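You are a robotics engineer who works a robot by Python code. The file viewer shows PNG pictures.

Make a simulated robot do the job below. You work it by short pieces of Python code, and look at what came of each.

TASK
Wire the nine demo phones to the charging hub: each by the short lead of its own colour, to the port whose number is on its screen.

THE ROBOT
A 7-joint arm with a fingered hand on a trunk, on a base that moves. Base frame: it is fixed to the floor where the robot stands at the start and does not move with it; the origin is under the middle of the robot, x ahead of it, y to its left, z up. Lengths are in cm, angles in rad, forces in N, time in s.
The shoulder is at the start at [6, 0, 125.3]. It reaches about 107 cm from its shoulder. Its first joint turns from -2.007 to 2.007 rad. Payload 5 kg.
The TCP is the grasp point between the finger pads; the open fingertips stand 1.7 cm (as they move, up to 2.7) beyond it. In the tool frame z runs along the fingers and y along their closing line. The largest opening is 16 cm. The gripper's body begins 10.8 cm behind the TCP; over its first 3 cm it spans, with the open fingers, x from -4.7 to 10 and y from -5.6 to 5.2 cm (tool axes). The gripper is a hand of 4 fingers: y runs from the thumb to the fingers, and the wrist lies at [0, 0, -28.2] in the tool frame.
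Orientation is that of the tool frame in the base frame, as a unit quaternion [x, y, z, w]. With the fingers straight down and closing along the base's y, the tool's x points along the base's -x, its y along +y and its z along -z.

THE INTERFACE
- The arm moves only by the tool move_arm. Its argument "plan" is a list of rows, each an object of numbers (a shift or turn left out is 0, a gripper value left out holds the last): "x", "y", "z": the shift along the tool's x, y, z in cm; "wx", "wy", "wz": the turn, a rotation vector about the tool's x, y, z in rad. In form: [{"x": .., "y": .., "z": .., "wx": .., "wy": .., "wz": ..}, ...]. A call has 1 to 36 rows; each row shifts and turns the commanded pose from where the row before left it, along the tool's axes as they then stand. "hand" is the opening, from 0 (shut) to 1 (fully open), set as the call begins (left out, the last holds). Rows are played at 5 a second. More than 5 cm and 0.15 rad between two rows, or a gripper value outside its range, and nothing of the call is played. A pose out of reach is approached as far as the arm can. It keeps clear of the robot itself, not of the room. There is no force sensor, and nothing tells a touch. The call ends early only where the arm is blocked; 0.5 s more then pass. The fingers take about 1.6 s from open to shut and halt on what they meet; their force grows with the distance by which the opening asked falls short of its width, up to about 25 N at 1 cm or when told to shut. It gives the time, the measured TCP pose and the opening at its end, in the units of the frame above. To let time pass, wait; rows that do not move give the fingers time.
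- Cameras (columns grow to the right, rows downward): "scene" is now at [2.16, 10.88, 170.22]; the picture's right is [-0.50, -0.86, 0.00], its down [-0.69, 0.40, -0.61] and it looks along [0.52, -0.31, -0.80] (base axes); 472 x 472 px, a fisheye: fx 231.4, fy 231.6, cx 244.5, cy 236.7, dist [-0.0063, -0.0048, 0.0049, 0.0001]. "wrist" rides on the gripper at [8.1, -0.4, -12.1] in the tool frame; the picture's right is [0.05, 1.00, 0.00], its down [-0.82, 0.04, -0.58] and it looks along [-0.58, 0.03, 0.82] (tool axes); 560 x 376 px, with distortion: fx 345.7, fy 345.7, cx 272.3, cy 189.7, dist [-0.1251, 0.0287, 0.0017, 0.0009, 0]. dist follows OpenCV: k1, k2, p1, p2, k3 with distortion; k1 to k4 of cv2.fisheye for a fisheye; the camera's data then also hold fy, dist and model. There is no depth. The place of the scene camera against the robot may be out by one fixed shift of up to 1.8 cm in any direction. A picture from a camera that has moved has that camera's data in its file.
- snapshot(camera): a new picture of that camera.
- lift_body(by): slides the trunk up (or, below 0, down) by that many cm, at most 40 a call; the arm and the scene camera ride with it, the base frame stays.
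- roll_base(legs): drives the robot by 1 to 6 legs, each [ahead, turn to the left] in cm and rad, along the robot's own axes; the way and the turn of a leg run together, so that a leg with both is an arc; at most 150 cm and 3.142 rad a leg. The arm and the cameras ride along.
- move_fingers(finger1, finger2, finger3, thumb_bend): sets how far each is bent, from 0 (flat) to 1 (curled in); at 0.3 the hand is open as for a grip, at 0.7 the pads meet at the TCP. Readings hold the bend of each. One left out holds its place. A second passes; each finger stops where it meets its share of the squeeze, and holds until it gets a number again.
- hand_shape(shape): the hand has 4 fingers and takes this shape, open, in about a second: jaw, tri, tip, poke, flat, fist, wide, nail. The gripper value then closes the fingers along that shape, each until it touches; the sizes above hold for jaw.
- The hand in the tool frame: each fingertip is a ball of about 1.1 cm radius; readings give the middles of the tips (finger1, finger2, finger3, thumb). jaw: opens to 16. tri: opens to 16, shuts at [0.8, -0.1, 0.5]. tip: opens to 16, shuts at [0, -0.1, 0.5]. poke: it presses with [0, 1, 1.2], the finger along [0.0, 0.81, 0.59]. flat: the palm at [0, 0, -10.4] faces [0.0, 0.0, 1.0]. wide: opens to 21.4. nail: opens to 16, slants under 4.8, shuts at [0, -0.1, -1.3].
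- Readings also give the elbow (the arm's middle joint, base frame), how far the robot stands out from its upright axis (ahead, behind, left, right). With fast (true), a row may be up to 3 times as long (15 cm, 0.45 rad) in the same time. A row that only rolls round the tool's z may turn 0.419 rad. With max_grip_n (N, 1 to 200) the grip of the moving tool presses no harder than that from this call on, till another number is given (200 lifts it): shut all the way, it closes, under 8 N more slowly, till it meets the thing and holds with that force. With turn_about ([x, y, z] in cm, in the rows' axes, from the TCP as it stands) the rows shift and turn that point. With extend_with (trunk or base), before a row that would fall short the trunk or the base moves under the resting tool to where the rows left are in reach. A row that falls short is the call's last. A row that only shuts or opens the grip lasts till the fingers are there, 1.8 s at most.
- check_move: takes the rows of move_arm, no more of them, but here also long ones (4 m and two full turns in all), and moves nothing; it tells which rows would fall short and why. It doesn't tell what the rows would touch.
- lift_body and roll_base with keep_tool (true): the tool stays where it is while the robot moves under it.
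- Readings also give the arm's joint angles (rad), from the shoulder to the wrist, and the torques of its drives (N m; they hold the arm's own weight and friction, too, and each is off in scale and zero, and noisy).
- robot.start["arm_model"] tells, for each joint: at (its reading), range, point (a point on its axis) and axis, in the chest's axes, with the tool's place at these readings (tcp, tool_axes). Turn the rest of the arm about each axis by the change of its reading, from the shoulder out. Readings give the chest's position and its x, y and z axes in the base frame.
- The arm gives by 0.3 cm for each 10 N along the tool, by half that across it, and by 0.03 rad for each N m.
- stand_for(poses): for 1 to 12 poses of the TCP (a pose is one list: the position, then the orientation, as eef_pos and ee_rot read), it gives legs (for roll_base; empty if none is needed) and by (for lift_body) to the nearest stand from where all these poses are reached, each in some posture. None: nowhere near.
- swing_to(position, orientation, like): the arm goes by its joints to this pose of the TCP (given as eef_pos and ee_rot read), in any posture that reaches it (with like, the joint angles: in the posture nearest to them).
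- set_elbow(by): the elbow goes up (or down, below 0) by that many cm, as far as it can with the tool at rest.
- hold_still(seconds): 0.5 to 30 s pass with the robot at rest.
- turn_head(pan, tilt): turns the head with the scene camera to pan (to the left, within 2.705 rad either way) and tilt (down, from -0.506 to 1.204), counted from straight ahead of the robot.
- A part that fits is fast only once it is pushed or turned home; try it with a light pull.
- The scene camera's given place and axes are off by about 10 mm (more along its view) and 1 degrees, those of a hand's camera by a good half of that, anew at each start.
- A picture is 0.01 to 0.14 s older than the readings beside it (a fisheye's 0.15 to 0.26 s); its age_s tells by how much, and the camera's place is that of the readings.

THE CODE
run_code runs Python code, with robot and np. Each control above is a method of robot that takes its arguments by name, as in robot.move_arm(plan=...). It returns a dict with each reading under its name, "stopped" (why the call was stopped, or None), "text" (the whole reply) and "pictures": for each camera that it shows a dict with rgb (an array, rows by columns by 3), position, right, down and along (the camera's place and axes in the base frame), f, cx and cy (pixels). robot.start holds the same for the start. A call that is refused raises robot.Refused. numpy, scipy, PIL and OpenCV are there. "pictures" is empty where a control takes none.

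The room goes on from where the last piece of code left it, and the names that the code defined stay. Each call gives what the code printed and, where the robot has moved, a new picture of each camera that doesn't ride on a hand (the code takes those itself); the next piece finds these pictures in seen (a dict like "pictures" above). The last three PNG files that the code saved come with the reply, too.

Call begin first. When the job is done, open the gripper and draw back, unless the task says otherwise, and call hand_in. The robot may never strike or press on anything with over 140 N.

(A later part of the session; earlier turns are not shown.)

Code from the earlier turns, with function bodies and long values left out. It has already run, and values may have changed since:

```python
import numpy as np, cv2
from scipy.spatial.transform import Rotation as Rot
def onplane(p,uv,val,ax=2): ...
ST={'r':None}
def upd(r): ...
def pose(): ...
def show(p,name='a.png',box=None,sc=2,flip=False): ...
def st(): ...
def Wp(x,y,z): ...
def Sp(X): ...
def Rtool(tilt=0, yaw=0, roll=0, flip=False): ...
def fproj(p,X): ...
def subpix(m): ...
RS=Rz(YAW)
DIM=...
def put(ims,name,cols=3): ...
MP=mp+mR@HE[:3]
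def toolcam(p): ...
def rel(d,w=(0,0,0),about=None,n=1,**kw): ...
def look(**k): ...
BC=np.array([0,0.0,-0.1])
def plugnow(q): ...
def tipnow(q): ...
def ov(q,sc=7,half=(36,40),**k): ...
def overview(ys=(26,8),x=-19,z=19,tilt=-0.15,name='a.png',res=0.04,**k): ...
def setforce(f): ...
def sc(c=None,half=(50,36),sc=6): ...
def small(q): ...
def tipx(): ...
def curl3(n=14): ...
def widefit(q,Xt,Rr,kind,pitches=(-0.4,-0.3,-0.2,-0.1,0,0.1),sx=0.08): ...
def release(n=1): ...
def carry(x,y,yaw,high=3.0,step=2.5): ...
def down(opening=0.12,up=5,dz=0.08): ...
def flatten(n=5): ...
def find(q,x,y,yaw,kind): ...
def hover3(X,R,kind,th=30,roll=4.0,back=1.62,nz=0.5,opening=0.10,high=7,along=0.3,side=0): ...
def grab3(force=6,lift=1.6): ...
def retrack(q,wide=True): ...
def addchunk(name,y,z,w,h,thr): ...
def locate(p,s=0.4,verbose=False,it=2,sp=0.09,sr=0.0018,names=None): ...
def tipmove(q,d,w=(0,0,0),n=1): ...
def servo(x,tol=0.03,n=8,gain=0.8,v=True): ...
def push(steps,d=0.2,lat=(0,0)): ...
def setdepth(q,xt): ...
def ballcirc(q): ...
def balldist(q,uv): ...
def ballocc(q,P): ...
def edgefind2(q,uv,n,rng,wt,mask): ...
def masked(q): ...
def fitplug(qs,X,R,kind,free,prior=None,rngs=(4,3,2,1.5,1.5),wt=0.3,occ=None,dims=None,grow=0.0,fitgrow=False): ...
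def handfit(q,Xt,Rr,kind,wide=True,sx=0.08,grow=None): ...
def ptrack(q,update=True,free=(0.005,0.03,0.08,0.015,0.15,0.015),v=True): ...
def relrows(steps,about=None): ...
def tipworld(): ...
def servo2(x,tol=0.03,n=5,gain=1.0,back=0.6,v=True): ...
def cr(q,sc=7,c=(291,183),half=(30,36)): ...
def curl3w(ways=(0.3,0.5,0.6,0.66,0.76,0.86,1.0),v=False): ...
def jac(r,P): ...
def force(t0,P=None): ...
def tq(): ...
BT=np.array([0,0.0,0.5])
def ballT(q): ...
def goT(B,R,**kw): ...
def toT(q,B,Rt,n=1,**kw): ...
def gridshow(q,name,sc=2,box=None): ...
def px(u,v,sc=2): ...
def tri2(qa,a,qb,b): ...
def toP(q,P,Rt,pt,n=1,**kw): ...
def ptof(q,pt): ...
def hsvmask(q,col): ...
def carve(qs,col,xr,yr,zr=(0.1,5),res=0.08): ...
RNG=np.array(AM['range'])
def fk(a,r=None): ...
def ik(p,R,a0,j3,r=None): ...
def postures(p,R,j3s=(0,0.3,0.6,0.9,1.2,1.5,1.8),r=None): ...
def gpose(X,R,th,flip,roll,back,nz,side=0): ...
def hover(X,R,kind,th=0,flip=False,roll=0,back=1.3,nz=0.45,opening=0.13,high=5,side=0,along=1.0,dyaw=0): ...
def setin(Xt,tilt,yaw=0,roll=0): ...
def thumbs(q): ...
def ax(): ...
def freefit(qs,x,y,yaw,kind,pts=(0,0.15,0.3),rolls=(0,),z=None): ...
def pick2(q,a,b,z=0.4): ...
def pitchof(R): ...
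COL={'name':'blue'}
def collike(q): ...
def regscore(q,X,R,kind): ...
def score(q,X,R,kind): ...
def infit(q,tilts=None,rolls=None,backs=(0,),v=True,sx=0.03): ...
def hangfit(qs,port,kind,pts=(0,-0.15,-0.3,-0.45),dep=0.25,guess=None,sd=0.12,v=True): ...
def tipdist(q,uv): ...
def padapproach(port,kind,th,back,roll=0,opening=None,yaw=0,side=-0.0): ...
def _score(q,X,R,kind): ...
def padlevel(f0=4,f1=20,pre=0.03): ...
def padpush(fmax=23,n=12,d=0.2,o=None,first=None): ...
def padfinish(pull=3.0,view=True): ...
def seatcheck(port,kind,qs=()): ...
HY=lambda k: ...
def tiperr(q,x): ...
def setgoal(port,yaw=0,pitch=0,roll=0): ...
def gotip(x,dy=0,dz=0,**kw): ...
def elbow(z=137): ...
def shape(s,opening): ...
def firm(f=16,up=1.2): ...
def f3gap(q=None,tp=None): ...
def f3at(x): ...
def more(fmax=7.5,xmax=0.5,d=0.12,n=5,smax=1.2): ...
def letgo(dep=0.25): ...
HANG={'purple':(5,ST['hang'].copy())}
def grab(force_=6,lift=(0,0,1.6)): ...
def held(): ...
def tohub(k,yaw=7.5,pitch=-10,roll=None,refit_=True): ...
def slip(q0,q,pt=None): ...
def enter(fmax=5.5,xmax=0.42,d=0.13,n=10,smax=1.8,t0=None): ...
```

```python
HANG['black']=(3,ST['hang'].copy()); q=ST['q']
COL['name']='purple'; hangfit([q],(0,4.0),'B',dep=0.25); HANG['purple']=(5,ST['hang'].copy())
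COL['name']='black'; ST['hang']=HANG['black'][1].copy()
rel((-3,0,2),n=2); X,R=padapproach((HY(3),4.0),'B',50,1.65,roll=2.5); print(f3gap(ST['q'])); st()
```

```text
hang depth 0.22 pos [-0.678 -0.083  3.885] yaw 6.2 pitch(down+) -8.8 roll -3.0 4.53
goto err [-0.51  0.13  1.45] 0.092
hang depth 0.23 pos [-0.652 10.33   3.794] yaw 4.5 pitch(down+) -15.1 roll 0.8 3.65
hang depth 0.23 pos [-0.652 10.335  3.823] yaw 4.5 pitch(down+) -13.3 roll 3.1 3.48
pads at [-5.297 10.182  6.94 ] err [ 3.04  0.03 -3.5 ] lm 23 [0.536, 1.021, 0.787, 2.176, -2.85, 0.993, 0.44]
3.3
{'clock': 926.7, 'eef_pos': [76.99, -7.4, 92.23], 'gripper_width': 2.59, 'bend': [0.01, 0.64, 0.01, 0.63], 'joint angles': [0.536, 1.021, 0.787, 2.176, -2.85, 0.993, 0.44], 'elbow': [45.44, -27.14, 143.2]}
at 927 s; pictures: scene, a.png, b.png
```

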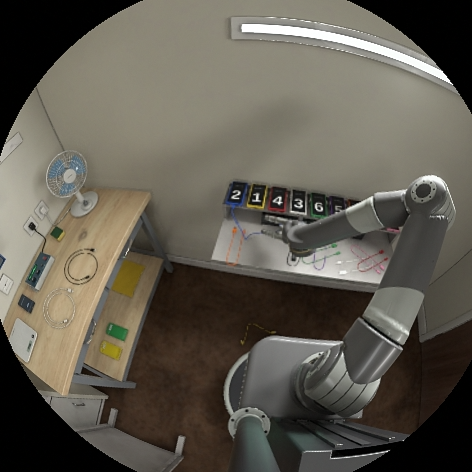

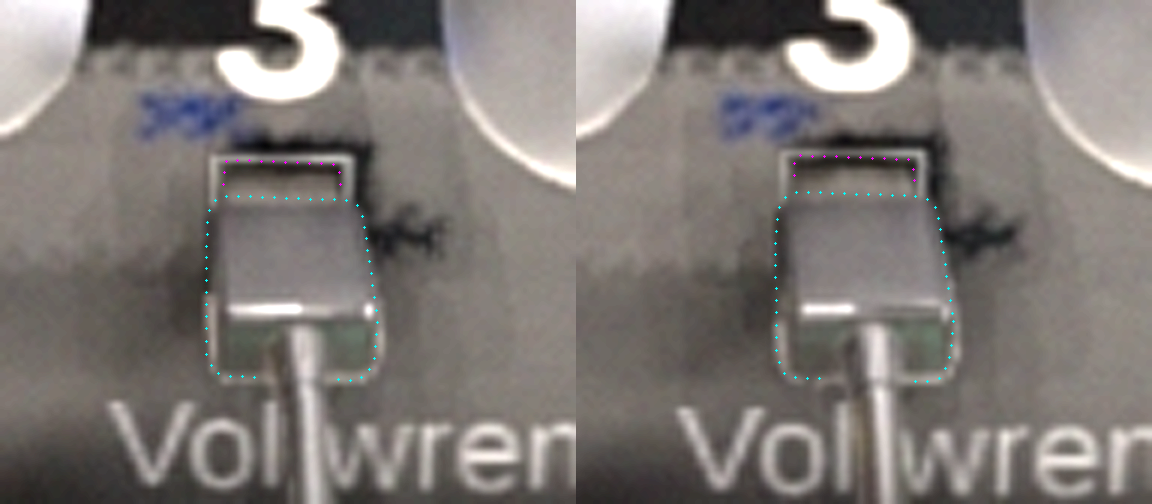

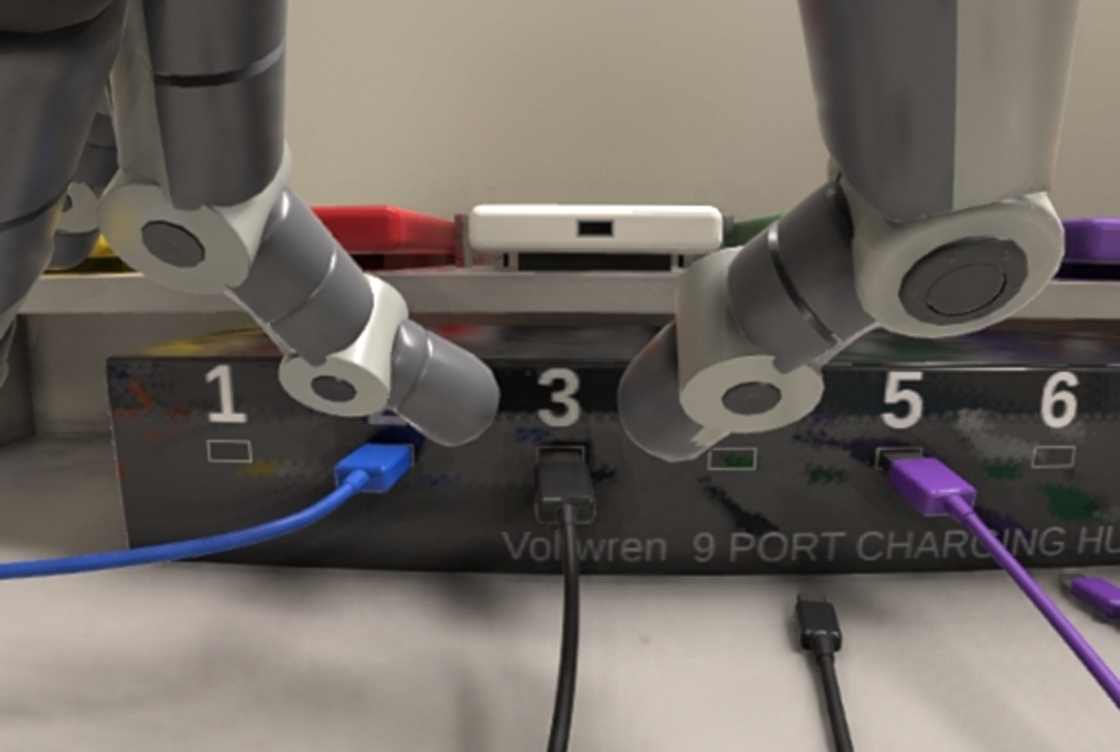

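```python
def margin(a): return np.minimum(a-RNG[:,0],RNG[:,1]-a).min()
r0=ST['r']
for dz in (10,0,-10,-20,-30):
    r=dict(r0); r['chest position']=list(np.array(r0['chest position'])+[0,0,dz]); print('dz',dz)
    for y,th,z in ((20.8,55,4),(10.4,55,4),(0,55,4),(-10,55,4),(-20.8,55,4),(0,13,0.5),(-35,5,0.5),(-37,40,10.8),(30,10,0.5)):
        R_=Rtool(np.radians(th),0,0); p_=Wp(-2,y,z)-R_@BT; s=''
        for j in (0.4,0.8,1.2,1.5):
            a,e=ik(p_,R_,np.array([0.6,1.3,j,1.9,-2.3,1.1,-0.3]),j,r); s+=' | j5 %.2f j6 %.2f j7 %.2f m %.2f ez %.0f'%(a[4],a[5],a[6],margin(a) if e<1e-3 else -9,fk(a,r)[2][3][2])
        print('  ',y,th,s)
```

```text
25 m -0.43 ez 133 | j5 -3.61 j6 1.52 j7 -0.43 m -0.75 ez 115 | j5 -3.82 j6 1.41 j7 -0.96 m -0.95 ez 101
   10.4 55  | j5 -3.30 j6 1.23 j7 0.78 m -0.43 ez 142 | j5 -3.42 j6 1.32 j7 0.20 m -0.56 ez 132 | j5 -3.60 j6 1.32 j7 -0.65 m -0.74 ez 110 | j5 -3.68 j6 1.20 j7 -1.52 m -9.00 ez 97
   0 55  | j5 -3.50 j6 1.15 j7 0.78 m -0.63 ez 142 | j5 -3.49 j6 1.12 j7 0.17 m -0.62 ez 132 | j5 -3.45 j6 1.09 j7 -0.85 m -0.58 ez 108 | j5 -3.43 j6 1.19 j7 -1.80 m -9.00 ez 97
   -10 55  | j5 -3.66 j6 0.99 j7 0.83 m -0.80 ez 142 | j5 -3.51 j6 0.87 j7 0.20 m -0.65 ez 132 | j5 -3.18 j6 1.13 j7 -2.15 m -0.40 ez 97 | j5 -3.17 j6 1.13 j7 -2.07 m -9.00 ez 97
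   -20.8 55  | j5 -3.86 j6 0.79 j7 0.99 m -1.00 ez 142 | j5 -3.56 j6 0.59 j7 0.32 m -0.69 ez 133 | j5 -2.96 j6 0.62 j7 -0.92 m -0.09 ez 116 | j5 -3.21 j6 1.41 j7 -2.92 m -0.84 ez 100
   0 13  | j5 -1.19 j6 0.43 j7 -0.87 m 1.02 ez 145 | j5 -1.76 j6 0.78 j7 -0.81 m 1.02 ez 139 | j5 -2.24 j6 1.23 j7 -1.03 m 0.62 ez 128 | j5 -2.64 j6 1.58 j7 -1.31 m 0.22 ez 118
   -35 5  | j5 -0.73 j6 0.96 j7 -2.17 m 0.81 ez 136 | j5 -1.28 j6 1.10 j7 -2.05 m 0.81 ez 133 | j5 -1.79 j6 1.30 j7 -2.04 m 0.81 ez 128 | j5 -2.16 j6 1.48 j7 -2.10 m 0.70 ez 124
   -37 40  | j5 -1.78 j6 -0.20 j7 -0.55 m 0.95 ez 148 | j5 -1.30 j6 0.18 j7 -1.52 m 0.69 ez 143 | j5 -1.87 j6 0.59 j7 -1.54 m 0.49 ez 132 | j5 -2.18 j6 0.92 j7 -1.76 m 0.43 ez 122
   30 10  | j5 -1.00 j6 0.72 j7 -0.79 m 1.16 ez 141 | j5 -1.58 j6 0.97 j7 -0.69 m 1.16 ez 136 | j5 -2.10 j6 1.30 j7 -0.78 m 0.77 ez 129 | j5 -2.48 j6 1.55 j7 -0.94 m 0.38 ez 122
dz 0
   20.8 55  | j5 -2.92 j6 1.14 j7 0.81 m -0.06 ez 142 | j5 -3.07 j6 1.37 j7 0.34 m -0.21 ez 134 | j5 -3.38 j6 1.63 j7 -0.33 m -0.52 ez 116 | j5 -3.69 j6 1.71 j7 -0.92 m -0.83 ez 99
   10.4 55  | j5 -3.16 j6 1.12 j7 0.84 m -0.30 ez 142 | j5 -3.21 j6 1.27 j7 0.33 m -0.35 ez 134 | j5 -3.39 j6 1.46 j7 -0.44 m -0.53 ez 114 | j5 -3.61 j6 1.53 j7 -1.18 m -0.75 ez 94
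   0 55  | j5 -3.38 j6 1.05 j7 0.87 m -0.52 ez 142 | j5 -3.31 j6 1.09 j7 0.32 m -0.45 ez 134 | j5 -3.30 j6 1.23 j7 -0.54 m -0.44 ez 113 | j5 -3.58 j6 1.43 j7 -2.30 m -0.72 ez 88
   -10 55  | j5 -3.58 j6 0.91 j7 0.94 m -0.72 ez 142 | j5 -3.38 j6 0.86 j7 0.36 m -0.52 ez 134 | j5 -3.14 j6 0.97 j7 -0.60 m -0.27 ez 114 | j5 -3.14 j6 1.22 j7 -1.46 m -0.28 ez 95
   -20.8 55  | j5 -3.82 j6 0.73 j7 1.10 m -0.96 ez 141 | j5 -3.46 j6 0.58 j7 0.46 m -0.60 ez 134 | j5 -2.90 j6 0.67 j7 -0.68 m -0.04 ez 117 | j5 -2.81 j6 0.99 j7 -1.46 m 0.05 ez 100
   0 13  | j5 -0.94 j6 0.49 j7 -1.10 m 0.91 ez 144 | j5 -1.52 j6 0.79 j7 -0.91 m 0.91 ez 138 | j5 -2.03 j6 1.23 j7 -1.01 m 0.83 ez 128 | j5 -2.45 j6 1.63 j7 -1.25 m 0.41 ez 116
   -35 5  | j5 -0.71 j6 1.02 j7 -2.18 m 0.82 ez 134 | j5 -1.22 j6 1.17 j7 -2.04 m 0.97 ez 130 | j5 -1.74 j6 1.40 j7 -2.01 m 0.92 ez 125 | j5 -2.13 j6 1.61 j7 -2.08 m 0.73 ez 120
   -37 40  | j5 -5.45 j6 0.26 j7 2.98 m -2.59 ez 145 | j5 -3.81 j6 -0.22 j7 1.34 m -0.95 ez 141 | j5 -1.64 j6 0.59 j7 -1.56 m 0.48 ez 131 | j5 -2.02 j6 0.94 j7 -1.69 m 0.42 ez 121
   30 10  | j5 -0.91 j6 0.79 j7 -0.87 m 1.25 ez 139 | j5 -1.45 j6 1.03 j7 -0.74 m 1.25 ez 134 | j5 -1.97 j6 1.37 j7 -0.78 m 0.90 ez 126 | j5 -2.37 j6 1.66 j7 -0.94 m 0.49 ez 119
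dz -10
   20.8 55  | j5 -2.73 j6 0.97 j7 0.81 m 0.13 ez 140 | j5 -2.80 j6 1.20 j7 0.43 m 0.06 ez 135 | j5 -3.05 j6 1.55 j7 -0.13 m -0.19 ez 121 | j5 -3.42 j6 1.85 j7 -0.74 m -0.56 ez 103
   10.4 55  | j5 -2.99 j6 0.93 j7 0.91 m -0.13 ez 141 | j5 -2.96 j6 1.09 j7 0.48 m -0.10 ez 136 | j5 -3.07 j6 1.39 j7 -0.15 m -0.21 ez 122 | j5 -3.35 j6 1.69 j7 -0.85 m -0.49 ez 100
   0 55  | j5 -3.26 j6 0.86 j7 1.00 m -0.40 ez 142 | j5 -3.12 j6 0.93 j7 0.53 m -0.25 ez 137 | j5 -3.04 j6 1.15 j7 -0.19 m -0.18 ez 122 | j5 -3.19 j6 1.47 j7 -0.95 m -0.32 ez 99
   -10 55  | j5 -3.52 j6 0.75 j7 1.11 m -0.66 ez 141 | j5 -3.25 j6 0.73 j7 0.59 m -0.39 ez 136 | j5 -2.96 j6 0.89 j7 -0.25 m -0.10 ez 122 | j5 -2.96 j6 1.22 j7 -1.03 m -0.10 ez 100
   -20.8 55  | j5 -3.84 j6 0.62 j7 1.32 m -0.98 ez 140 | j5 -3.43 j6 0.49 j7 0.72 m -0.56 ez 135 | j5 -2.78 j6 0.60 j7 -0.39 m 0.09 ez 121 | j5 -2.67 j6 0.96 j7 -1.15 m 0.20 ez 104
   0 13  | j5 2.75 j6 -0.61 j7 -4.17 m -1.16 ez 140 | j5 -1.23 j6 0.82 j7 -1.09 m 0.87 ez 136 | j5 -1.75 j6 1.20 j7 -1.05 m 0.87 ez 127 | j5 -2.19 j6 1.60 j7 -1.20 m 0.67 ez 116
   -35 5  | j5 -0.68 j6 1.15 j7 -2.24 m 0.76 ez 130 | j5 -1.15 j6 1.28 j7 -2.10 m 0.91 ez 127 | j5 -1.65 j6 1.50 j7 -2.05 m 0.90 ez 121 | j5 -2.04 j6 1.72 j7 -2.11 m 0.82 ez 116
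   -37 40  | j5 -2.43 j6 -0.39 j7 0.38 m 0.43 ez 141 | j5 -0.39 j6 0.35 j7 -2.22 m 0.68 ez 138 | j5 -1.30 j6 0.60 j7 -1.70 m 0.48 ez 130 | j5 -1.77 j6 0.93 j7 -1.69 m 0.42 ez 120
   30 10  | j5 -0.81 j6 0.91 j7 -1.00 m 1.20 ez 135 | j5 -1.29 j6 1.11 j7 -0.85 m 1.20 ez 131 | j5 -1.80 j6 1.42 j7 -0.84 m 1.07 ez 124 | j5 -2.21 j6 1.72 j7 -0.95 m 0.65 ez 116
dz -20
   20.8 55  | j5 -2.47 j6 0.76 j7 0.72 m 0.39 ez 137 | j5 -2.50 j6 0.96 j7 0.45 m 0.36 ez 134 | j5 -2.66 j6 1.31 j7 0.05 m 0.20 ez 126 | j5 -2.98 j6 1.72 j7 -0.46 m -0.12 ez 110
   10.4 55  | j5 -2.78 j6 0.67 j7 0.92 m 0.09 ez 138 | j5 -2.69 j6 0.81 j7 0.59 m 0.18 ez 136 | j5 -2.69 j6 1.10 j7 0.12 m 0.17 ez 128 | j5 -2.91 j6 1.52 j7 -0.46 m -0.04 ez 111
   0 55  | j5 -3.14 j6 0.59 j7 1.13 m -0.28 ez 138 | j5 -2.93 j6 0.65 j7 0.73 m -0.06 ez 136 | j5 -2.74 j6 0.87 j7 0.14 m 0.12 ez 129 | j5 -2.80 j6 1.27 j7 -0.51 m 0.06 ez 111
   -10 55  | j5 -3.54 j6 0.52 j7 1.37 m -0.68 ez 138 | j5 -3.19 j6 0.50 j7 0.88 m -0.33 ez 136 | j5 -2.75 j6 0.64 j7 0.09 m 0.11 ez 128 | j5 -2.65 j6 1.02 j7 -0.63 m 0.21 ez 111
   -20.8 55  | j5 -4.02 j6 0.47 j7 1.70 m -1.15 ez 136 | j5 -3.57 j6 0.32 j7 1.16 m -0.70 ez 134 | j5 -2.60 j6 0.40 j7 -0.12 m 0.26 ez 125 | j5 -2.41 j6 0.79 j7 -0.87 m 0.38 ez 110
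   0 13  | j5 -0.56 j6 0.80 j7 -1.54 m 0.89 ez 135 | j5 -0.98 j6 0.92 j7 -1.31 m 0.89 ez 132 | j5 -1.47 j6 1.21 j7 -1.19 m 0.89 ez 126 | j5 -1.91 j6 1.56 j7 -1.23 m 0.89 ez 116
   -35 5  | j5 -0.69 j6 1.33 j7 -2.33 m 0.68 ez 124 | j5 -1.10 j6 1.44 j7 -2.20 m 0.80 ez 122 | j5 -1.57 j6 1.63 j7 -2.15 m 0.86 ez 117 | j5 -1.95 j6 1.84 j7 -2.18 m 0.82 ez 112
   -37 40  | j5 -2.53 j6 -0.58 j7 0.65 m 0.33 ez 135 | j5 -0.23 j6 0.54 j7 -2.37 m 0.64 ez 133 | j5 -0.96 j6 0.67 j7 -1.92 m 0.49 ez 127 | j5 -1.48 j6 0.94 j7 -1.77 m 0.42 ez 119
   30 10  | j5 -0.75 j6 1.09 j7 -1.14 m 1.11 ez 130 | j5 -1.16 j6 1.23 j7 -0.99 m 1.22 ez 127 | j5 -1.63 j6 1.50 j7 -0.94 m 1.22 ez 121 | j5 -2.05 j6 1.78 j7 -1.01 m 0.82 ez 114
dz -30
   20.8 55  | j5 -2.07 j6 0.57 j7 0.44 m 0.47 ez 131 | j5 -2.12 j6 0.72 j7 0.30 m 0.47 ez 130 | j5 -2.24 j6 1.00 j7 0.08 m 0.47 ez 126 | j5 -2.50 j6 1.41 j7 -0.25 m 0.36 ez 117
   10.4 55  | j5 -2.40 j6 0.40 j7 0.73 m 0.37 ez 132 | j5 -2.32 j6 0.50 j7 0.52 m 0.37 ez 131 | j5 -2.28 j6 0.71 j7 0.22 m 0.37 ez 129 | j5 -2.40 j6 1.11 j7 -0.17 m 0.37 ez 120
   0 55  | j5 -3.05 j6 0.28 j7 1.27 m -0.19 ez 132 | j5 -2.74 j6 0.32 j7 0.88 m 0.12 ez 132 | j5 -2.42 j6 0.47 j7 0.35 m 0.34 ez 129 | j5 -2.35 j6 0.83 j7 -0.18 m 0.34 ez 121
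   -10 55  | j5 -3.86 j6 0.28 j7 1.91 m -1.00 ez 132 | j5 -3.43 j6 0.22 j7 1.44 m -0.57 ez 131 | j5 -2.55 j6 0.29 j7 0.38 m 0.31 ez 128 | j5 -2.25 j6 0.64 j7 -0.35 m 0.39 ez 120
   -20.8 55  | j5 -4.51 j6 0.36 j7 2.35 m -1.65 ez 131 | j5 -1.11 j6 -0.20 j7 -0.86 m 0.51 ez 129 | j5 -2.21 j6 0.13 j7 -0.09 m 0.47 ez 125 | j5 -1.99 j6 0.53 j7 -0.77 m 0.36 ez 115
   0 13  | j5 -3.11 j6 -1.03 j7 2.00 m -0.25 ez 128 | j5 -0.83 j6 1.10 j7 -1.52 m 0.90 ez 126 | j5 -1.25 j6 1.29 j7 -1.37 m 0.97 ez 121 | j5 -1.66 j6 1.58 j7 -1.34 m 0.97 ez 114
   -35 5  | j5 -0.74 j6 1.58 j7 -2.44 m 0.56 ez 117 | j5 -1.12 j6 1.66 j7 -2.34 m 0.66 ez 115 | j5 -1.55 j6 1.82 j7 -2.30 m 0.71 ez 111 | j5 -1.92 j6 2.00 j7 -2.32 m 0.68 ez 107
   -37 40  | j5 -2.57 j6 -0.80 j7 0.88 m 0.30 ez 127 | j5 -2.95 j6 -0.77 j7 1.12 m -0.09 ez 126 | j5 -0.75 j6 0.84 j7 -2.11 m 0.50 ez 122 | j5 1.23 j6 1.88 j7 -3.54 m -1.11 ez 112
   30 10  | j5 -0.75 j6 1.31 j7 -1.28 m 1.01 ez 123 | j5 -1.10 j6 1.42 j7 -1.16 m 1.11 ez 120 | j5 -1.53 j6 1.63 j7 -1.09 m 1.21 ez 116 | j5 -1.92 j6 1.87 j7 -1.13 m 0.94 ez 110
at 927 s; pictures: none, as the robot has not moved
```

View /workdir/runs/start0/lib14.py

```text
     1	
     2	HY=lambda k:(5-k)*5.2
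     3	def tiperr(q,x):
     4	    G=ST['G']; T,R=tipnow(q); d=np.array([x,*G['port']])-Sp(T); w=RS.T@Rot.from_matrix(G.get('Rg',RS)@R.T).as_rotvec(); return d,w
     5	def setgoal(port,yaw=0,pitch=0,roll=0):
     6	    G=ST['G']; G['port']=port; G['Rg']=RS@Rz(np.radians(yaw))@Ry(np.radians(pitch))@Rx(np.radians(roll))
     7	def gotip(x,dy=0,dz=0,**kw):
     8	    G=ST['G']; R=G['Rg']; X=Wp(x,G['port'][0]+dy,G['port'][1]+dz)-R[:,0]*DIM[G['kind']]['l']; return goto(*toolfor(X,R),**kw)
     9	def f3gap(q=None):
    10	    """clearance of the flat finger 3 from hub, upper shelf and phones"""
    11	    t,R=toolof(q) if q is not None else pose(); c=np.array(ST['r']['fingertips'][2]); out=[]
    12	    for s,r in((0,1.05),(1.5,1.08),(3,1.12),(4.5,1.2),(6,1.25)):
    13	        p=Sp(t+R@(c+s*np.array([0,-0.55,-0.83])))
    14	        for x0,y0,z0,z1 in((0,24.8,0,7),(0.6,42.7,8.3,9.5),(0,41.1,10.1,11.5)):
    15	            d=np.array([max(x0-p[0],0),max(abs(p[1])-y0,0),max(z0-p[2],p[2]-z1,0)]); out.append(np.linalg.norm(d)-r)
    16	    return round(min(out),2)
    17	def elbow(z=137):
    18	    e=ST['r']['elbow'][2]
    19	    if abs(e-z)>3: upd(robot.set_elbow(by=float(z-e)))
    20	def shape(s,opening):
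    21	    if ST['r']['shape']!=s: upd(robot.hand_shape(shape=s))
    22	    play([{}],hand=opening,max_grip_n=200)
    23	def firm(f=16,up=1.2):
    24	    G=ST['G']
    25	    if up: rel((0,0,up),n=2)
    26	    for k in (10,14,18):
    27	        if k<f: setforce(k)
    28	    setforce(f); flatten(4)
    29	    Xt,Rr=intool(G['q'][0],G['X'],G['R']); ft=ST['r']['fingertips']; tilt=Rot.from_matrix(np.diag([-1.,1,-1])@Rr).as_euler('YZX',degrees=True)[0]
    30	    setin([Xt[0],(ft[1][1]+ft[3][1])/2+0.15,Xt[2]],tilt,0,-2); print('  guess',hdesc(G['Xt'],G['Rr']))
    31	    q=look(); infit(q); print('  gap',gap(),desc(*plugnow(q))); return q
    32	
    33	def f3gap(q=None,tp=None):
    34	    t,R=tp if tp is not None else (toolof(q) if q is not None else pose()); c=np.array(ST['r']['fingertips'][2]); out=[]
    35	    for s,r in((0,1.05),(1.5,1.08),(3,1.12),(4.5,1.2),(6,1.25)):
    36	        p=Sp(t+R@(c+s*np.array([0,-0.55,-0.83])))
    37	        for x0,y0,z0,z1 in((0,24.8,0,7),(0.6,42.7,8.3,9.5),(0,41.1,10.1,11.5)):
    38	            d=np.array([max(x0-p[0],0),max(abs(p[1])-y0,0),max(z0-p[2],p[2]-z1,0)]); out.append(np.linalg.norm(d)-r)
    39	    return round(float(min(out)),2)
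    40	def f3at(x):
    41	    G=ST['G']; R=G['Rg']; return f3gap(tp=toolfor(Wp(x,*G['port'])-R[:,0]*DIM[G['kind']]['l'],R))
    42	def enter(fmax=3.5,xmax=0.45,d=0.14,n=9,smax=1.5):
    43	    G=ST['G']; q0=q=ST['q']; ST['t0']=t0=tq(); o=[]; c=tuple(fproj(q,tipnow(q)[0])[0].round().astype(int)-[0,(22 if G['kind']=='B' else 18)]); o.append(cr(q,5,c,(30,44)))
    44	    for i in range(n):
    45	        e=tiperr(q,0)[0][1:]; x=Sp(tipnow(q)[0])[0]; e=np.clip(e*0.45,-0.06,0.06)*(abs(e)>0.06)*(x<0.02)
    46	        rel((d,e[0],e[1])); q=look(); F=force(t0); s=slip(q0,q); T=Sp(tipnow(q)[0]); print(' enter lm',q['nlm'],'tip',T,'F',F.round(1),'slip',s.round(1),'f3',f3gap(q)); o.append(cr(q,5,c,(30,44)))
    47	        if abs(s[1])>smax or (F[0]>fmax and T[0]>-0.1) or T[0]>xmax: break
    48	    put(o[-5:],'a.png',cols=5); return q
    49	
    50	def more(fmax=7.5,xmax=0.5,d=0.12,n=5,smax=1.2):
    51	    q0=q=ST['q']; t0=ST['t0']
    52	    for i in range(n):
    53	        rel((d,0,0)); q=look(); F=force(t0); s=slip(q0,q); T=Sp(tipnow(q)[0]); g=f3gap(q); print(' more lm',q['nlm'],'tip',T,'F',F.round(1),'slip',s.round(1),'f3',g)
    54	        if abs(s[1])>smax or F[0]>fmax or T[0]>xmax or g<0.0: break
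    55	    return q
    56	def letgo(dep=0.25):
    57	    G=ST['G']; k=G['kind']; port=G['port']; F=force(ST['t0'])
    58	    if F[0]>2.5: rel((-(F[0]-1.5)/20,0,0))
    59	    play([{}],hand=0.13 if k=='B' else 0.11,max_grip_n=200); q1=look()
    60	    rel((-0.8,0,2.5),n=2); q2=look()
    61	    X,R=hangfit([q1,q2],port,k,dep=dep)
    62	    put([overlay(j,X,R,k,6,(36,50)) for j in (q1,q2)],'a.png'); show(q2,'b.png',flip=True); return X,R
    63	
    64	def grab(force_=6,lift=(0,0,1.6)):
    65	    G=ST['G']; B,Rt=gpose(G['X'],G['R'],G['th'],G['flip'],G['roll'],G['back'],G['nz'],G['side']); t0=tq()
    66	    toN(ST['q'],B,Rt,n=2); q0=look(); d=(B-ballof(q0)[0])@RS; F=force(t0)
    67	    if q0['nlm']>=3 and F[2]>-2 and (abs(d[:2]).max()>0.2 or abs(d[2])>0.1): toN(q0,B-RS@(d*0.35),Rt); q0=look(); F=force(t0)
    68	    print('down lm',q0['nlm'],'N',Sp(ballof(q0)[0]),'err',((B-ballof(q0)[0])@RS).round(2),'F',F.round(1))
    69	    play([{}],hand=0.0,max_grip_n=force_); q1=snap(); w1=ST['r']['gripper_width']
    70	    rel(lift,n=max(1,int(round(np.linalg.norm(lift)/0.8)))); q2=look(); print('width',w1,ST['r']['gripper_width'],'held',held())
    71	    G['q']=(q0,q1,q2); put([crop(q) for q in (q0,q1,q2)],'c.png'); show(q2,'b.png',flip=True)
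    72	def held():
    73	    w=gap() if ST['r']['shape']=='fingers' else ST['r']['gripper_width']
    74	    return (0.45<w<1.15) if ST['G']['kind']=='B' else (0.0<w<0.6)
    75	
    76	def tohub(k,yaw=7.5,pitch=-10,roll=None,refit_=True):
    77	    G=ST['G']; r=Rot.from_matrix(np.diag([-1.,1,-1])@G['Rr']).as_euler('YZX',degrees=True)[2]
    78	    setgoal((HY(k),4.0),yaw,pitch,float(np.clip(r+1,-2.5,2.5)) if roll is None else roll); print('f3 at 0.3:',f3at(0.3))
    79	    gotip(-3.0,dz=1.0); gotip(-2.0); q=look()
    80	    if refit_: infit(q,tilts=(0,-3),rolls=(0,))
    81	    gotip(-1.0); q=servo2(-0.35,tol=0.06,n=3); put([ov(q),ov(q,draw=False)],'c.png'); show(q,'b.png',flip=True); return q
    82	
    83	def slip(q0,q,pt=None):
    84	    G=ST['G']; D=DIM[G['kind']]; X,R=plugnow(q0); c=fproj(q0,X+R@np.array([-D['L'],0,D['H']*0.2]))[0].round().astype(int)
    85	    w=int(D['W']*12.5*0.7); h=5 if G['kind']=='S' else 6; m=7
    86	    f=lambda k:cv2.resize(k.astype(np.float32),None,fx=4,fy=4,interpolation=cv2.INTER_CUBIC)
    87	    a=f(q0['rgb'][c[1]-h:c[1]+h,c[0]-w:c[0]+w]); b=f(q['rgb'][c[1]-h-m:c[1]+h+m,c[0]-w-m:c[0]+w+m])
    88	    s=subpix(cv2.matchTemplate(b,a,cv2.TM_CCOEFF_NORMED))
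    89	    return np.array([9,9,0.]) if s is None else np.array([s[0]/4,s[1]/4,s[2]])
    90	def enter(fmax=5.5,xmax=0.42,d=0.13,n=10,smax=1.8,t0=None):
    91	    G=ST['G']; q0=q=ST['q']; ST['t0']=t0=tq() if t0 is None else t0; o=[]; c=tuple(fproj(q,tipnow(q)[0])[0].round().astype(int)-[0,(22 if G['kind']=='B' else 18)]); o.append(cr(q,5,c,(30,44)))
    92	    for i in range(n):
    93	        e=tiperr(q,0)[0][1:]; x=Sp(tipnow(q)[0])[0]; e=np.clip(e*0.45,-0.06,0.06)*(abs(e)>0.06)*(x<0.02)
    94	        rel((d,e[0],e[1])); qp=q; q=look(); F=force(t0); s=slip(qp,q); T=Sp(tipnow(q)[0]); g=f3gap(q); print(' enter lm',q['nlm'],'tip',T,'F',F.round(1),'slip',s.round(1),'f3',g); o.append(cr(q,5,c,(30,44)))
    95	        if (abs(s[1])>smax and T[0]>0.1) or (F[0]>fmax and T[0]>-0.2) or T[0]>xmax or g<-0.05: break
    96	    put(o[-5:],'a.png',cols=5); return q
    97	
```

```python
import os
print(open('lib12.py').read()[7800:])
import inspect,types
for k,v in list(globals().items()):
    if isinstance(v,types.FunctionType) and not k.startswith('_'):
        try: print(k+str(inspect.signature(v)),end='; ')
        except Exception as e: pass
print(); st(); print(ST['r'].keys()); print(RNG); print(os.listdir('.'))
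```

```text
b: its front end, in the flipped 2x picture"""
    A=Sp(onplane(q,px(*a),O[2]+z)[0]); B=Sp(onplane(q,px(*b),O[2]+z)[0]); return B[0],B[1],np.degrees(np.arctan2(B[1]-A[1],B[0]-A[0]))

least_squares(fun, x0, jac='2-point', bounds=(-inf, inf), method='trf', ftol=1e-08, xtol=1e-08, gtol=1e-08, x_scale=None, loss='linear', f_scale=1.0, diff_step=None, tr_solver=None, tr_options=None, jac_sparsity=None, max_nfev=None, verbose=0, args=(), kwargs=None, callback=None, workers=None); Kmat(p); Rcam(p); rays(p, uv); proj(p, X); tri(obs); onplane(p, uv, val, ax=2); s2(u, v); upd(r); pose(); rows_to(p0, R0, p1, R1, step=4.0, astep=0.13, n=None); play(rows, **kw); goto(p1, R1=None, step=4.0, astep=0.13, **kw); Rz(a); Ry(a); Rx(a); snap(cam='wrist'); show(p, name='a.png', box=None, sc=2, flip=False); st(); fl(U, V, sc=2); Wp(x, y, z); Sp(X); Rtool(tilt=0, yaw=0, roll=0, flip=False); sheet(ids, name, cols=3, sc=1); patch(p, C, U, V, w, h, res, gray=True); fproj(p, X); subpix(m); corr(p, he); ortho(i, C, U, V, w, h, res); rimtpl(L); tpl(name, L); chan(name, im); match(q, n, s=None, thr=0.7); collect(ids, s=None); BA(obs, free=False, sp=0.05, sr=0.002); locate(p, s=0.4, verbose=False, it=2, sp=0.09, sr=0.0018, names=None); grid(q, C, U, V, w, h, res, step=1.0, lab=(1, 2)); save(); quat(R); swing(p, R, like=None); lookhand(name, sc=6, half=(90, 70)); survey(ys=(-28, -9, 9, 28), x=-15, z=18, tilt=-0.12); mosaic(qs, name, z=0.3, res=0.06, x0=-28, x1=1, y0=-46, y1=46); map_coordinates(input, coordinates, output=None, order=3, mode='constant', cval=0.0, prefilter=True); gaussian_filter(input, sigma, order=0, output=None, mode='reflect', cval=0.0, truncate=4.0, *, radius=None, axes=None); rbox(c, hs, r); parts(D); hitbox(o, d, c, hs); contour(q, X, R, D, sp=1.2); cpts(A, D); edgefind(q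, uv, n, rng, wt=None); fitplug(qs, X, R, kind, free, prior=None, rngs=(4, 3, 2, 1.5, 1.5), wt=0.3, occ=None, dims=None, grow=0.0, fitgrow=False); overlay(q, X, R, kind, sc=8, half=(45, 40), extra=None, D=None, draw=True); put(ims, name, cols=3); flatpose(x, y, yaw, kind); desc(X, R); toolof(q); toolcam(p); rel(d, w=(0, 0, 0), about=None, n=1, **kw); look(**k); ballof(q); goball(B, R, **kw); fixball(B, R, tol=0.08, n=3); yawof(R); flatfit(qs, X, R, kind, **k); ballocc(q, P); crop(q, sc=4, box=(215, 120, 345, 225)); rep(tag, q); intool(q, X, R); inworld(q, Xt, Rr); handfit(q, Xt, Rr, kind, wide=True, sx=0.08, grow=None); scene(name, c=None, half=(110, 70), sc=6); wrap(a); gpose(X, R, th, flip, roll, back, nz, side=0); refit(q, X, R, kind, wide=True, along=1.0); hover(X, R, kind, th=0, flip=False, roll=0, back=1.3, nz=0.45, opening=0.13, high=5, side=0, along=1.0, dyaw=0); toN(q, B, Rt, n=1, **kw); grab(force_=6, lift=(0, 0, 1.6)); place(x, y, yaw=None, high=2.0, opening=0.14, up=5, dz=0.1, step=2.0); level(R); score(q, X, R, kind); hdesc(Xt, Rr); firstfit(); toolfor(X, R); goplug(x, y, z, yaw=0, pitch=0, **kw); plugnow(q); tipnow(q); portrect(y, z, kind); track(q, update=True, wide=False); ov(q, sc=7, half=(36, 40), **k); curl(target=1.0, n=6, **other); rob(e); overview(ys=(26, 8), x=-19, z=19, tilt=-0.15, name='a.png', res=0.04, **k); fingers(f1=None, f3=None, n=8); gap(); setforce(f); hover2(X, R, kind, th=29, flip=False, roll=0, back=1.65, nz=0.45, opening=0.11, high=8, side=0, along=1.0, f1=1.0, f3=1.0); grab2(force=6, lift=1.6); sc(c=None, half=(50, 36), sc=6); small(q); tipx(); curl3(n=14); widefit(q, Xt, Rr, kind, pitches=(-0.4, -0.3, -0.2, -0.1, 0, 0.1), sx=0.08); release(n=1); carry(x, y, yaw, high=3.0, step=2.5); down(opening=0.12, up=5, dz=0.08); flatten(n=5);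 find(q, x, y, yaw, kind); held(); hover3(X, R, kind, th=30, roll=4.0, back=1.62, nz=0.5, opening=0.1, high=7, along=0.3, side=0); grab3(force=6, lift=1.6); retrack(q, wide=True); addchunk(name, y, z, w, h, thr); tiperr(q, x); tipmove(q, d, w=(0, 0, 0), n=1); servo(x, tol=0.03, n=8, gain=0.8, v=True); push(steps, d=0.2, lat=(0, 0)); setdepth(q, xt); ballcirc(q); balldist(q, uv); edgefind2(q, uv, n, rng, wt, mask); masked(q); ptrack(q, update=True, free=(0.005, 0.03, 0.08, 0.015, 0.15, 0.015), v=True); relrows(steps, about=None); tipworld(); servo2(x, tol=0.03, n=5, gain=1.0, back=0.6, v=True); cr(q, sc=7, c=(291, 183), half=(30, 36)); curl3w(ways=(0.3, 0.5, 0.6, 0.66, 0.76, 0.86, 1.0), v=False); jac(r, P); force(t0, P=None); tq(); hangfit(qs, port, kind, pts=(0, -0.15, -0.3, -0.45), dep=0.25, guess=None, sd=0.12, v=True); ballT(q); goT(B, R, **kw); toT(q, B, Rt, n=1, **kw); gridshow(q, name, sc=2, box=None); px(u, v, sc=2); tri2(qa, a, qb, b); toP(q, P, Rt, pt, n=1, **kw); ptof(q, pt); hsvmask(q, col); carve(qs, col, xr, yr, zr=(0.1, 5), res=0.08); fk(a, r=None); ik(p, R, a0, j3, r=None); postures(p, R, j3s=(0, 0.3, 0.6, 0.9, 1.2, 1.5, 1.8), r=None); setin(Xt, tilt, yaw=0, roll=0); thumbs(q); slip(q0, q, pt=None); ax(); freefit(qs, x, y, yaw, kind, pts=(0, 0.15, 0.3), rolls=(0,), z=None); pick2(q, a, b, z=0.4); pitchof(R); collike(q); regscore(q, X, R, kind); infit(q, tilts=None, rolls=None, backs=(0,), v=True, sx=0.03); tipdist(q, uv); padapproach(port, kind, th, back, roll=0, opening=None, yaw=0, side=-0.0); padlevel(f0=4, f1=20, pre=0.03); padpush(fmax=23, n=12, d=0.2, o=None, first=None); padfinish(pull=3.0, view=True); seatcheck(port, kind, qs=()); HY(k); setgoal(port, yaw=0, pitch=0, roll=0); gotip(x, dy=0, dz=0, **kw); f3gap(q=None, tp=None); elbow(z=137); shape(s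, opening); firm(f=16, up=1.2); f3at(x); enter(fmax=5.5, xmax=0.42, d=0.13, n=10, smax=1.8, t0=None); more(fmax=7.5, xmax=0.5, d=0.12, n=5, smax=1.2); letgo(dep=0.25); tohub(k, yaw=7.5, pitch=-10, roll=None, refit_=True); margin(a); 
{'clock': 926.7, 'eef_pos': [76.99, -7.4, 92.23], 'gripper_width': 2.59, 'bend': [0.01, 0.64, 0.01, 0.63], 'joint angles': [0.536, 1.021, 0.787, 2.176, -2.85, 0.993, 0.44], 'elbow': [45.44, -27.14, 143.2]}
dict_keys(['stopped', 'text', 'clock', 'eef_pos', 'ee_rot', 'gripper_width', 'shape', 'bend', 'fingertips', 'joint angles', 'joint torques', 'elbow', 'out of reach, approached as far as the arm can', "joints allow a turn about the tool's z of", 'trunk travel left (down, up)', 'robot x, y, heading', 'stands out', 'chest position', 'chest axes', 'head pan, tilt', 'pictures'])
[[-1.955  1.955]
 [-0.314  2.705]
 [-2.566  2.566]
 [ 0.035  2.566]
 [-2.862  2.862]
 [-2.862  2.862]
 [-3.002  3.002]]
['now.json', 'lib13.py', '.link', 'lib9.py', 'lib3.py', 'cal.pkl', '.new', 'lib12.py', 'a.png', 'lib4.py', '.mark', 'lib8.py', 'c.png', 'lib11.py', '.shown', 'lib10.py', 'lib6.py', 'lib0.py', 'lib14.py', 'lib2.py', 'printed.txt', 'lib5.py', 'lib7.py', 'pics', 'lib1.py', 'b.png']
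at 927 s; pictures: none, as the robot has not moved
```

```python
print(ST['r']['trunk travel left (down, up)'], ST['r']['robot x, y, heading'], ST['r']['stands out'], ST['r']['head pan, tilt'])
print(Sp(ballT(look())[0]))
goT(Wp(-12,10,16),Rtool(np.radians(20),0,0)); q=look(); print(q['nlm']); st()
show(q,'b.png',flip=True)
print(HANG)
```

```text
[-86.1, 12.9] [10.16, -8.31, -0.102] [69.7, 30.2, 34.5, 34.5] [0.15, 0.949]
[-5.297 10.182  6.94 ]
11
{'clock': 928.0, 'eef_pos': [70.33, -6.79, 101.5], 'gripper_width': 2.59, 'bend': [0.01, 0.64, 0.01, 0.63], 'joint angles': [0.691, 0.721, 1.04, 2.126, -1.55, 0.766, -0.487], 'elbow': [37.57, -25.72, 153.15]}
{'purple': (5, array([ 0.218,  0.107, -0.153, -0.052,  0.001,  0.006])), 'black': (3, array([ 0.235,  0.075, -0.345, -0.029,  0.031,  0.007]))}
at 928 s; pictures: scene, b.png
```

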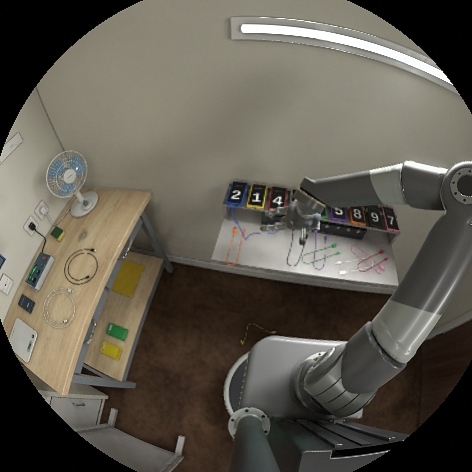

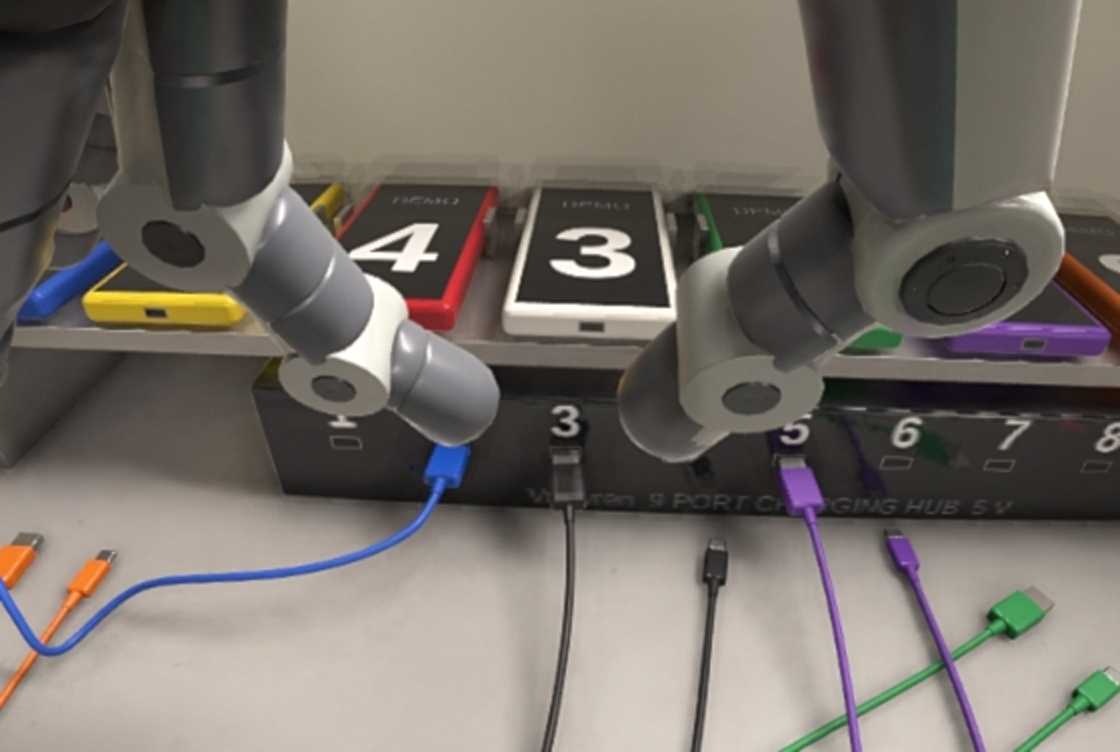

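```python
goT(Wp(-13,5,20),Rtool(np.radians(15),0,0)); q0=look(); print(q0['nlm'],Sp(ballT(q0)[0]),Sp(pose()[0]+pose()[1]@BT))
upd(robot.lift_body(by=-26,keep_tool=True)); st(); q=look(); print(q['nlm'],Sp(ballT(q)[0]),Sp(pose()[0]+pose()[1]@BT))
for k,th in ((3,52),(5,52),(9,52),(1,52)):
    print('port',k); Rt=Rtool(np.radians(th),0,0); postures(Wp(-2,HY(k),4.3)-Rt@BT,Rt,j3s=(0.9,1.2,1.5,1.8))
```

```text
15 [-13.019   5.052  20.145] [-13.02    4.972  20.097]
{'clock': 933.2, 'eef_pos': [68.88, -11.63, 105.64], 'gripper_width': 2.59, 'bend': [0.01, 0.64, 0.01, 0.63], 'joint angles': [1.185, 0.449, 1.607, 1.721, -1.004, 1.457, -1.456], 'elbow': [24.94, -23.79, 134.08]}
15 [-13.032   5.047  20.148] [-13.018   4.961  20.127]
port 3
0.9 [ 0.6   0.42  0.9   2.18 -2.3   0.58  0.39] ok 0.0 elbow [ 32. -18. 133.]
1.2 [ 0.81  0.61  1.2   2.18 -2.3   0.8   0.13] ok 0.0 elbow [ 33. -25. 130.]
1.5 [ 0.94  1.02  1.5   2.18  1.34 -1.22 -2.75] ok 0.0 elbow [ 36. -35. 119.]
1.8 [ 0.89  1.62  1.8   2.18 -2.92  1.83 -0.9 ] NO 0.0 elbow [ 41. -39.  98.]
port 5
0.9 [ 0.85  0.4   0.9   2.21 -2.55  0.39  0.59] ok 0.0 elbow [ 29. -21. 134.]
1.2 [ 1.08  0.58  1.2   2.21 -2.37  0.56  0.18] ok 0.0 elbow [ 28. -28. 131.]
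1.5 [ 1.2   0.99  1.5   2.21  1.27 -0.97 -2.95] ok 0.0 elbow [ 28. -39. 120.]
1.8 [ 2.09 -0.74  1.8   2.21 -0.8  -0.77  0.03] NO 0.0 elbow [ 35.  11. 127.]
port 9
0.9 [ 1.26  0.54  0.9   2.04 -0.6  -0.09 -1.51] ok 0.0 elbow [ 24. -30. 131.]
1.2 [ 1.46  0.75  1.2   2.04 -2.02  0.22 -0.4 ] ok 0.0 elbow [ 20. -36. 127.]
1.5 [ 1.56  1.13  1.5   2.04  1.44 -0.65 -3.67] NO 0.0 elbow [ 17. -44. 116.]
1.8 [ 2.64 -0.9   1.8   2.04 -0.74 -1.3   0.13] NO 0.0 elbow [ 46.  -0. 122.]
port 1
0.9 [ 0.34  0.51  0.9   2.08 -2.16  0.8   0.24] ok 0.0 elbow [ 36. -15. 132.]
1.2 [ 0.54  0.71  1.2   2.08  1.43 -1.06 -2.54] ok 0.0 elbow [ 39. -22. 127.]
1.5 [ 1.65 -1.35  1.5   2.08 -0.92 -0.94  0.98] NO 0.0 elbow [ 27.  28. 108.]
1.8 [ 0.61  1.63  1.8   2.08 -3.09  2.02 -0.9 ] NO 0.0 elbow [ 48. -31.  98.]
at 933 s; pictures: scene
```

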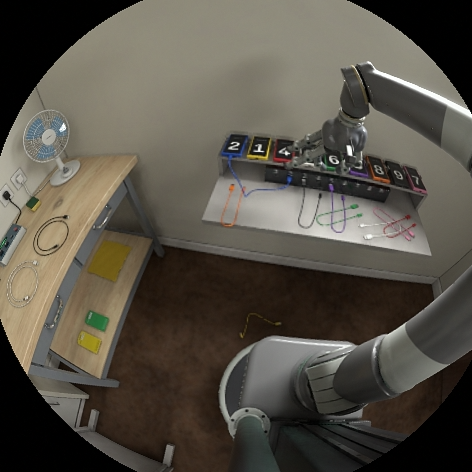

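```python
qs=overview(ys=(4,-12,-28)); st()
print(type(qs))
```

```text
{'clock': 942.3, 'eef_pos': [59.04, -43.55, 104.09], 'gripper_width': 1.97, 'bend': [0.03, 0.71, 0.06, 0.55], 'joint angles': [1.203, 0.635, 1.117, 1.278, -1.314, 2.108, -2.443], 'elbow': [25.75, -31.61, 129.26]}
<class 'list'>
at 942 s; pictures: scene, a.png
```

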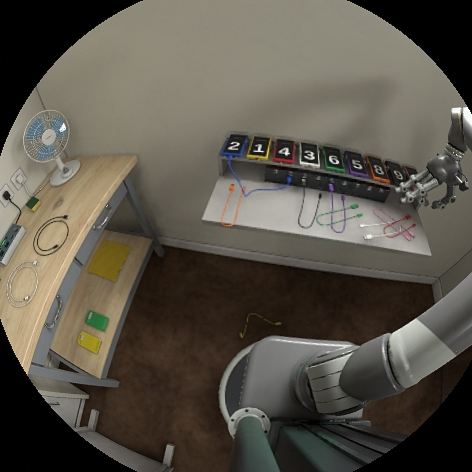

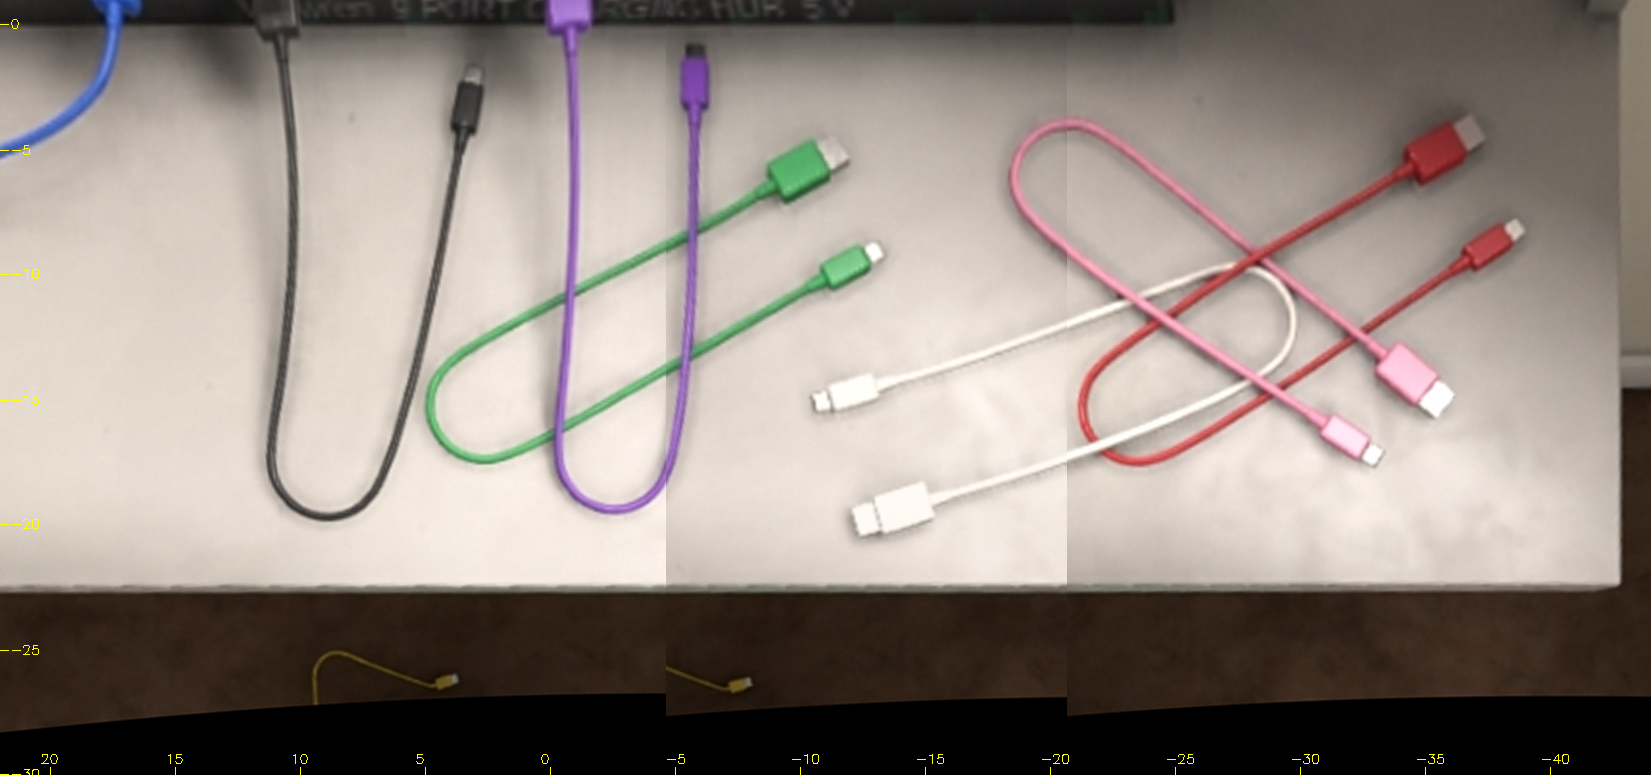

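```python
goT(Wp(-15,-12,17),Rtool(0,0,0)); shape('nail',0.125); qn=look(); print(ST['r']['fingertips'],ST['r']['bend'],BC); st()
gridshow(qn,'a.png')
print(ST['r']["joints allow a turn about the tool's z of"])
```

```text
[[2.92, 12.54, -1.55], [-0.09, 2.14, -1.2], [-3.03, 12.3, -1.4], [-0.09, -2.26, -1.36]] [0.01, 0.7, 0.02, 0.55] [ 0.   0.  -0.1]
{'clock': 944.1, 'eef_pos': [65.18, -28.45, 102.61], 'gripper_width': 2.09, 'bend': [0.01, 0.7, 0.02, 0.55], 'joint angles': [1.199, 0.581, 1.356, 1.541, -1.129, 1.784, -1.927], 'elbow': [25.67, -29.06, 131.44]}
[5.236, -1.047]
at 944 s; pictures: scene, a.png
```

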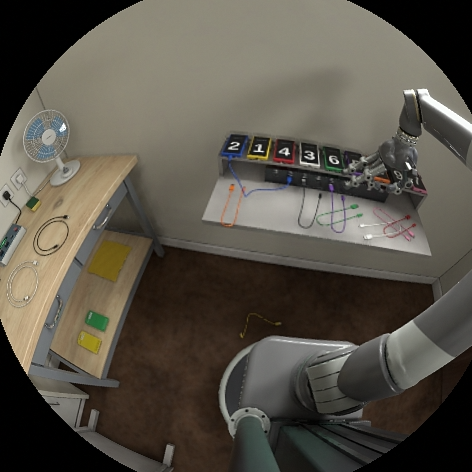

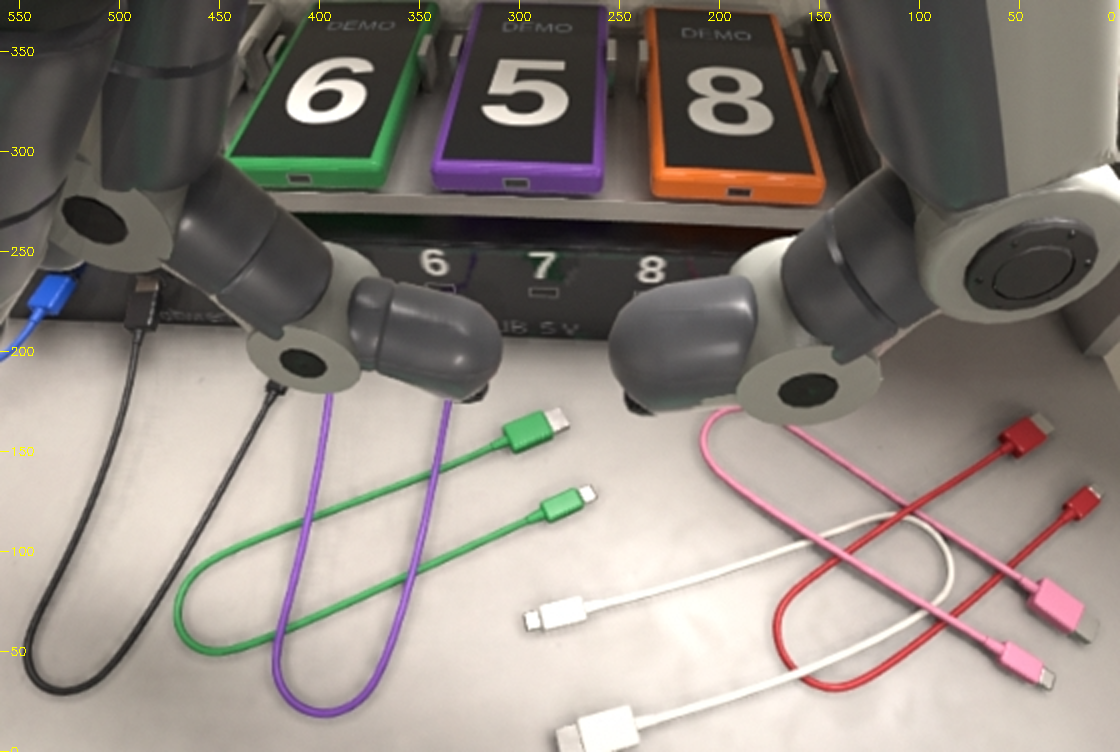

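```python
c=toolcam(qn)
for nm,uv,xf in (('f2 distal',(303,362),1.15),('f2 mid',(95,220),1.2),('th distal',(806,389),1.3),('th mid',(1030,268),1.35),('f2 mid edge',(170,255),1.2),('th mid edge',(915,255),1.35),('th distal low',(800,424),1.3),('th distal edge',(738,392),1.3)):
    print(nm,onplane(c,px(*uv),xf,ax=0)[0].round(2))
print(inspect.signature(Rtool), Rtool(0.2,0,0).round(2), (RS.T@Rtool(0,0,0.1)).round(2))
print(MP)
```

```text
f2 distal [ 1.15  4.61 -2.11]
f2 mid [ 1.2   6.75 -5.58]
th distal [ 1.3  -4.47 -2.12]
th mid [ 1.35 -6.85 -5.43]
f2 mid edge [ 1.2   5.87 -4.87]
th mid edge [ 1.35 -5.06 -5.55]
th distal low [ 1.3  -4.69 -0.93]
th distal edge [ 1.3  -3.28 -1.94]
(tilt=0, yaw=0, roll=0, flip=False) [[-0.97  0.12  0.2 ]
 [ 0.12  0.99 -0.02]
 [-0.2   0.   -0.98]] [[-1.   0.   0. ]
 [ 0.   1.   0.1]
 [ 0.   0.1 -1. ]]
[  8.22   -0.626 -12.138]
at 944 s; pictures: none, as the robot has not moved
```

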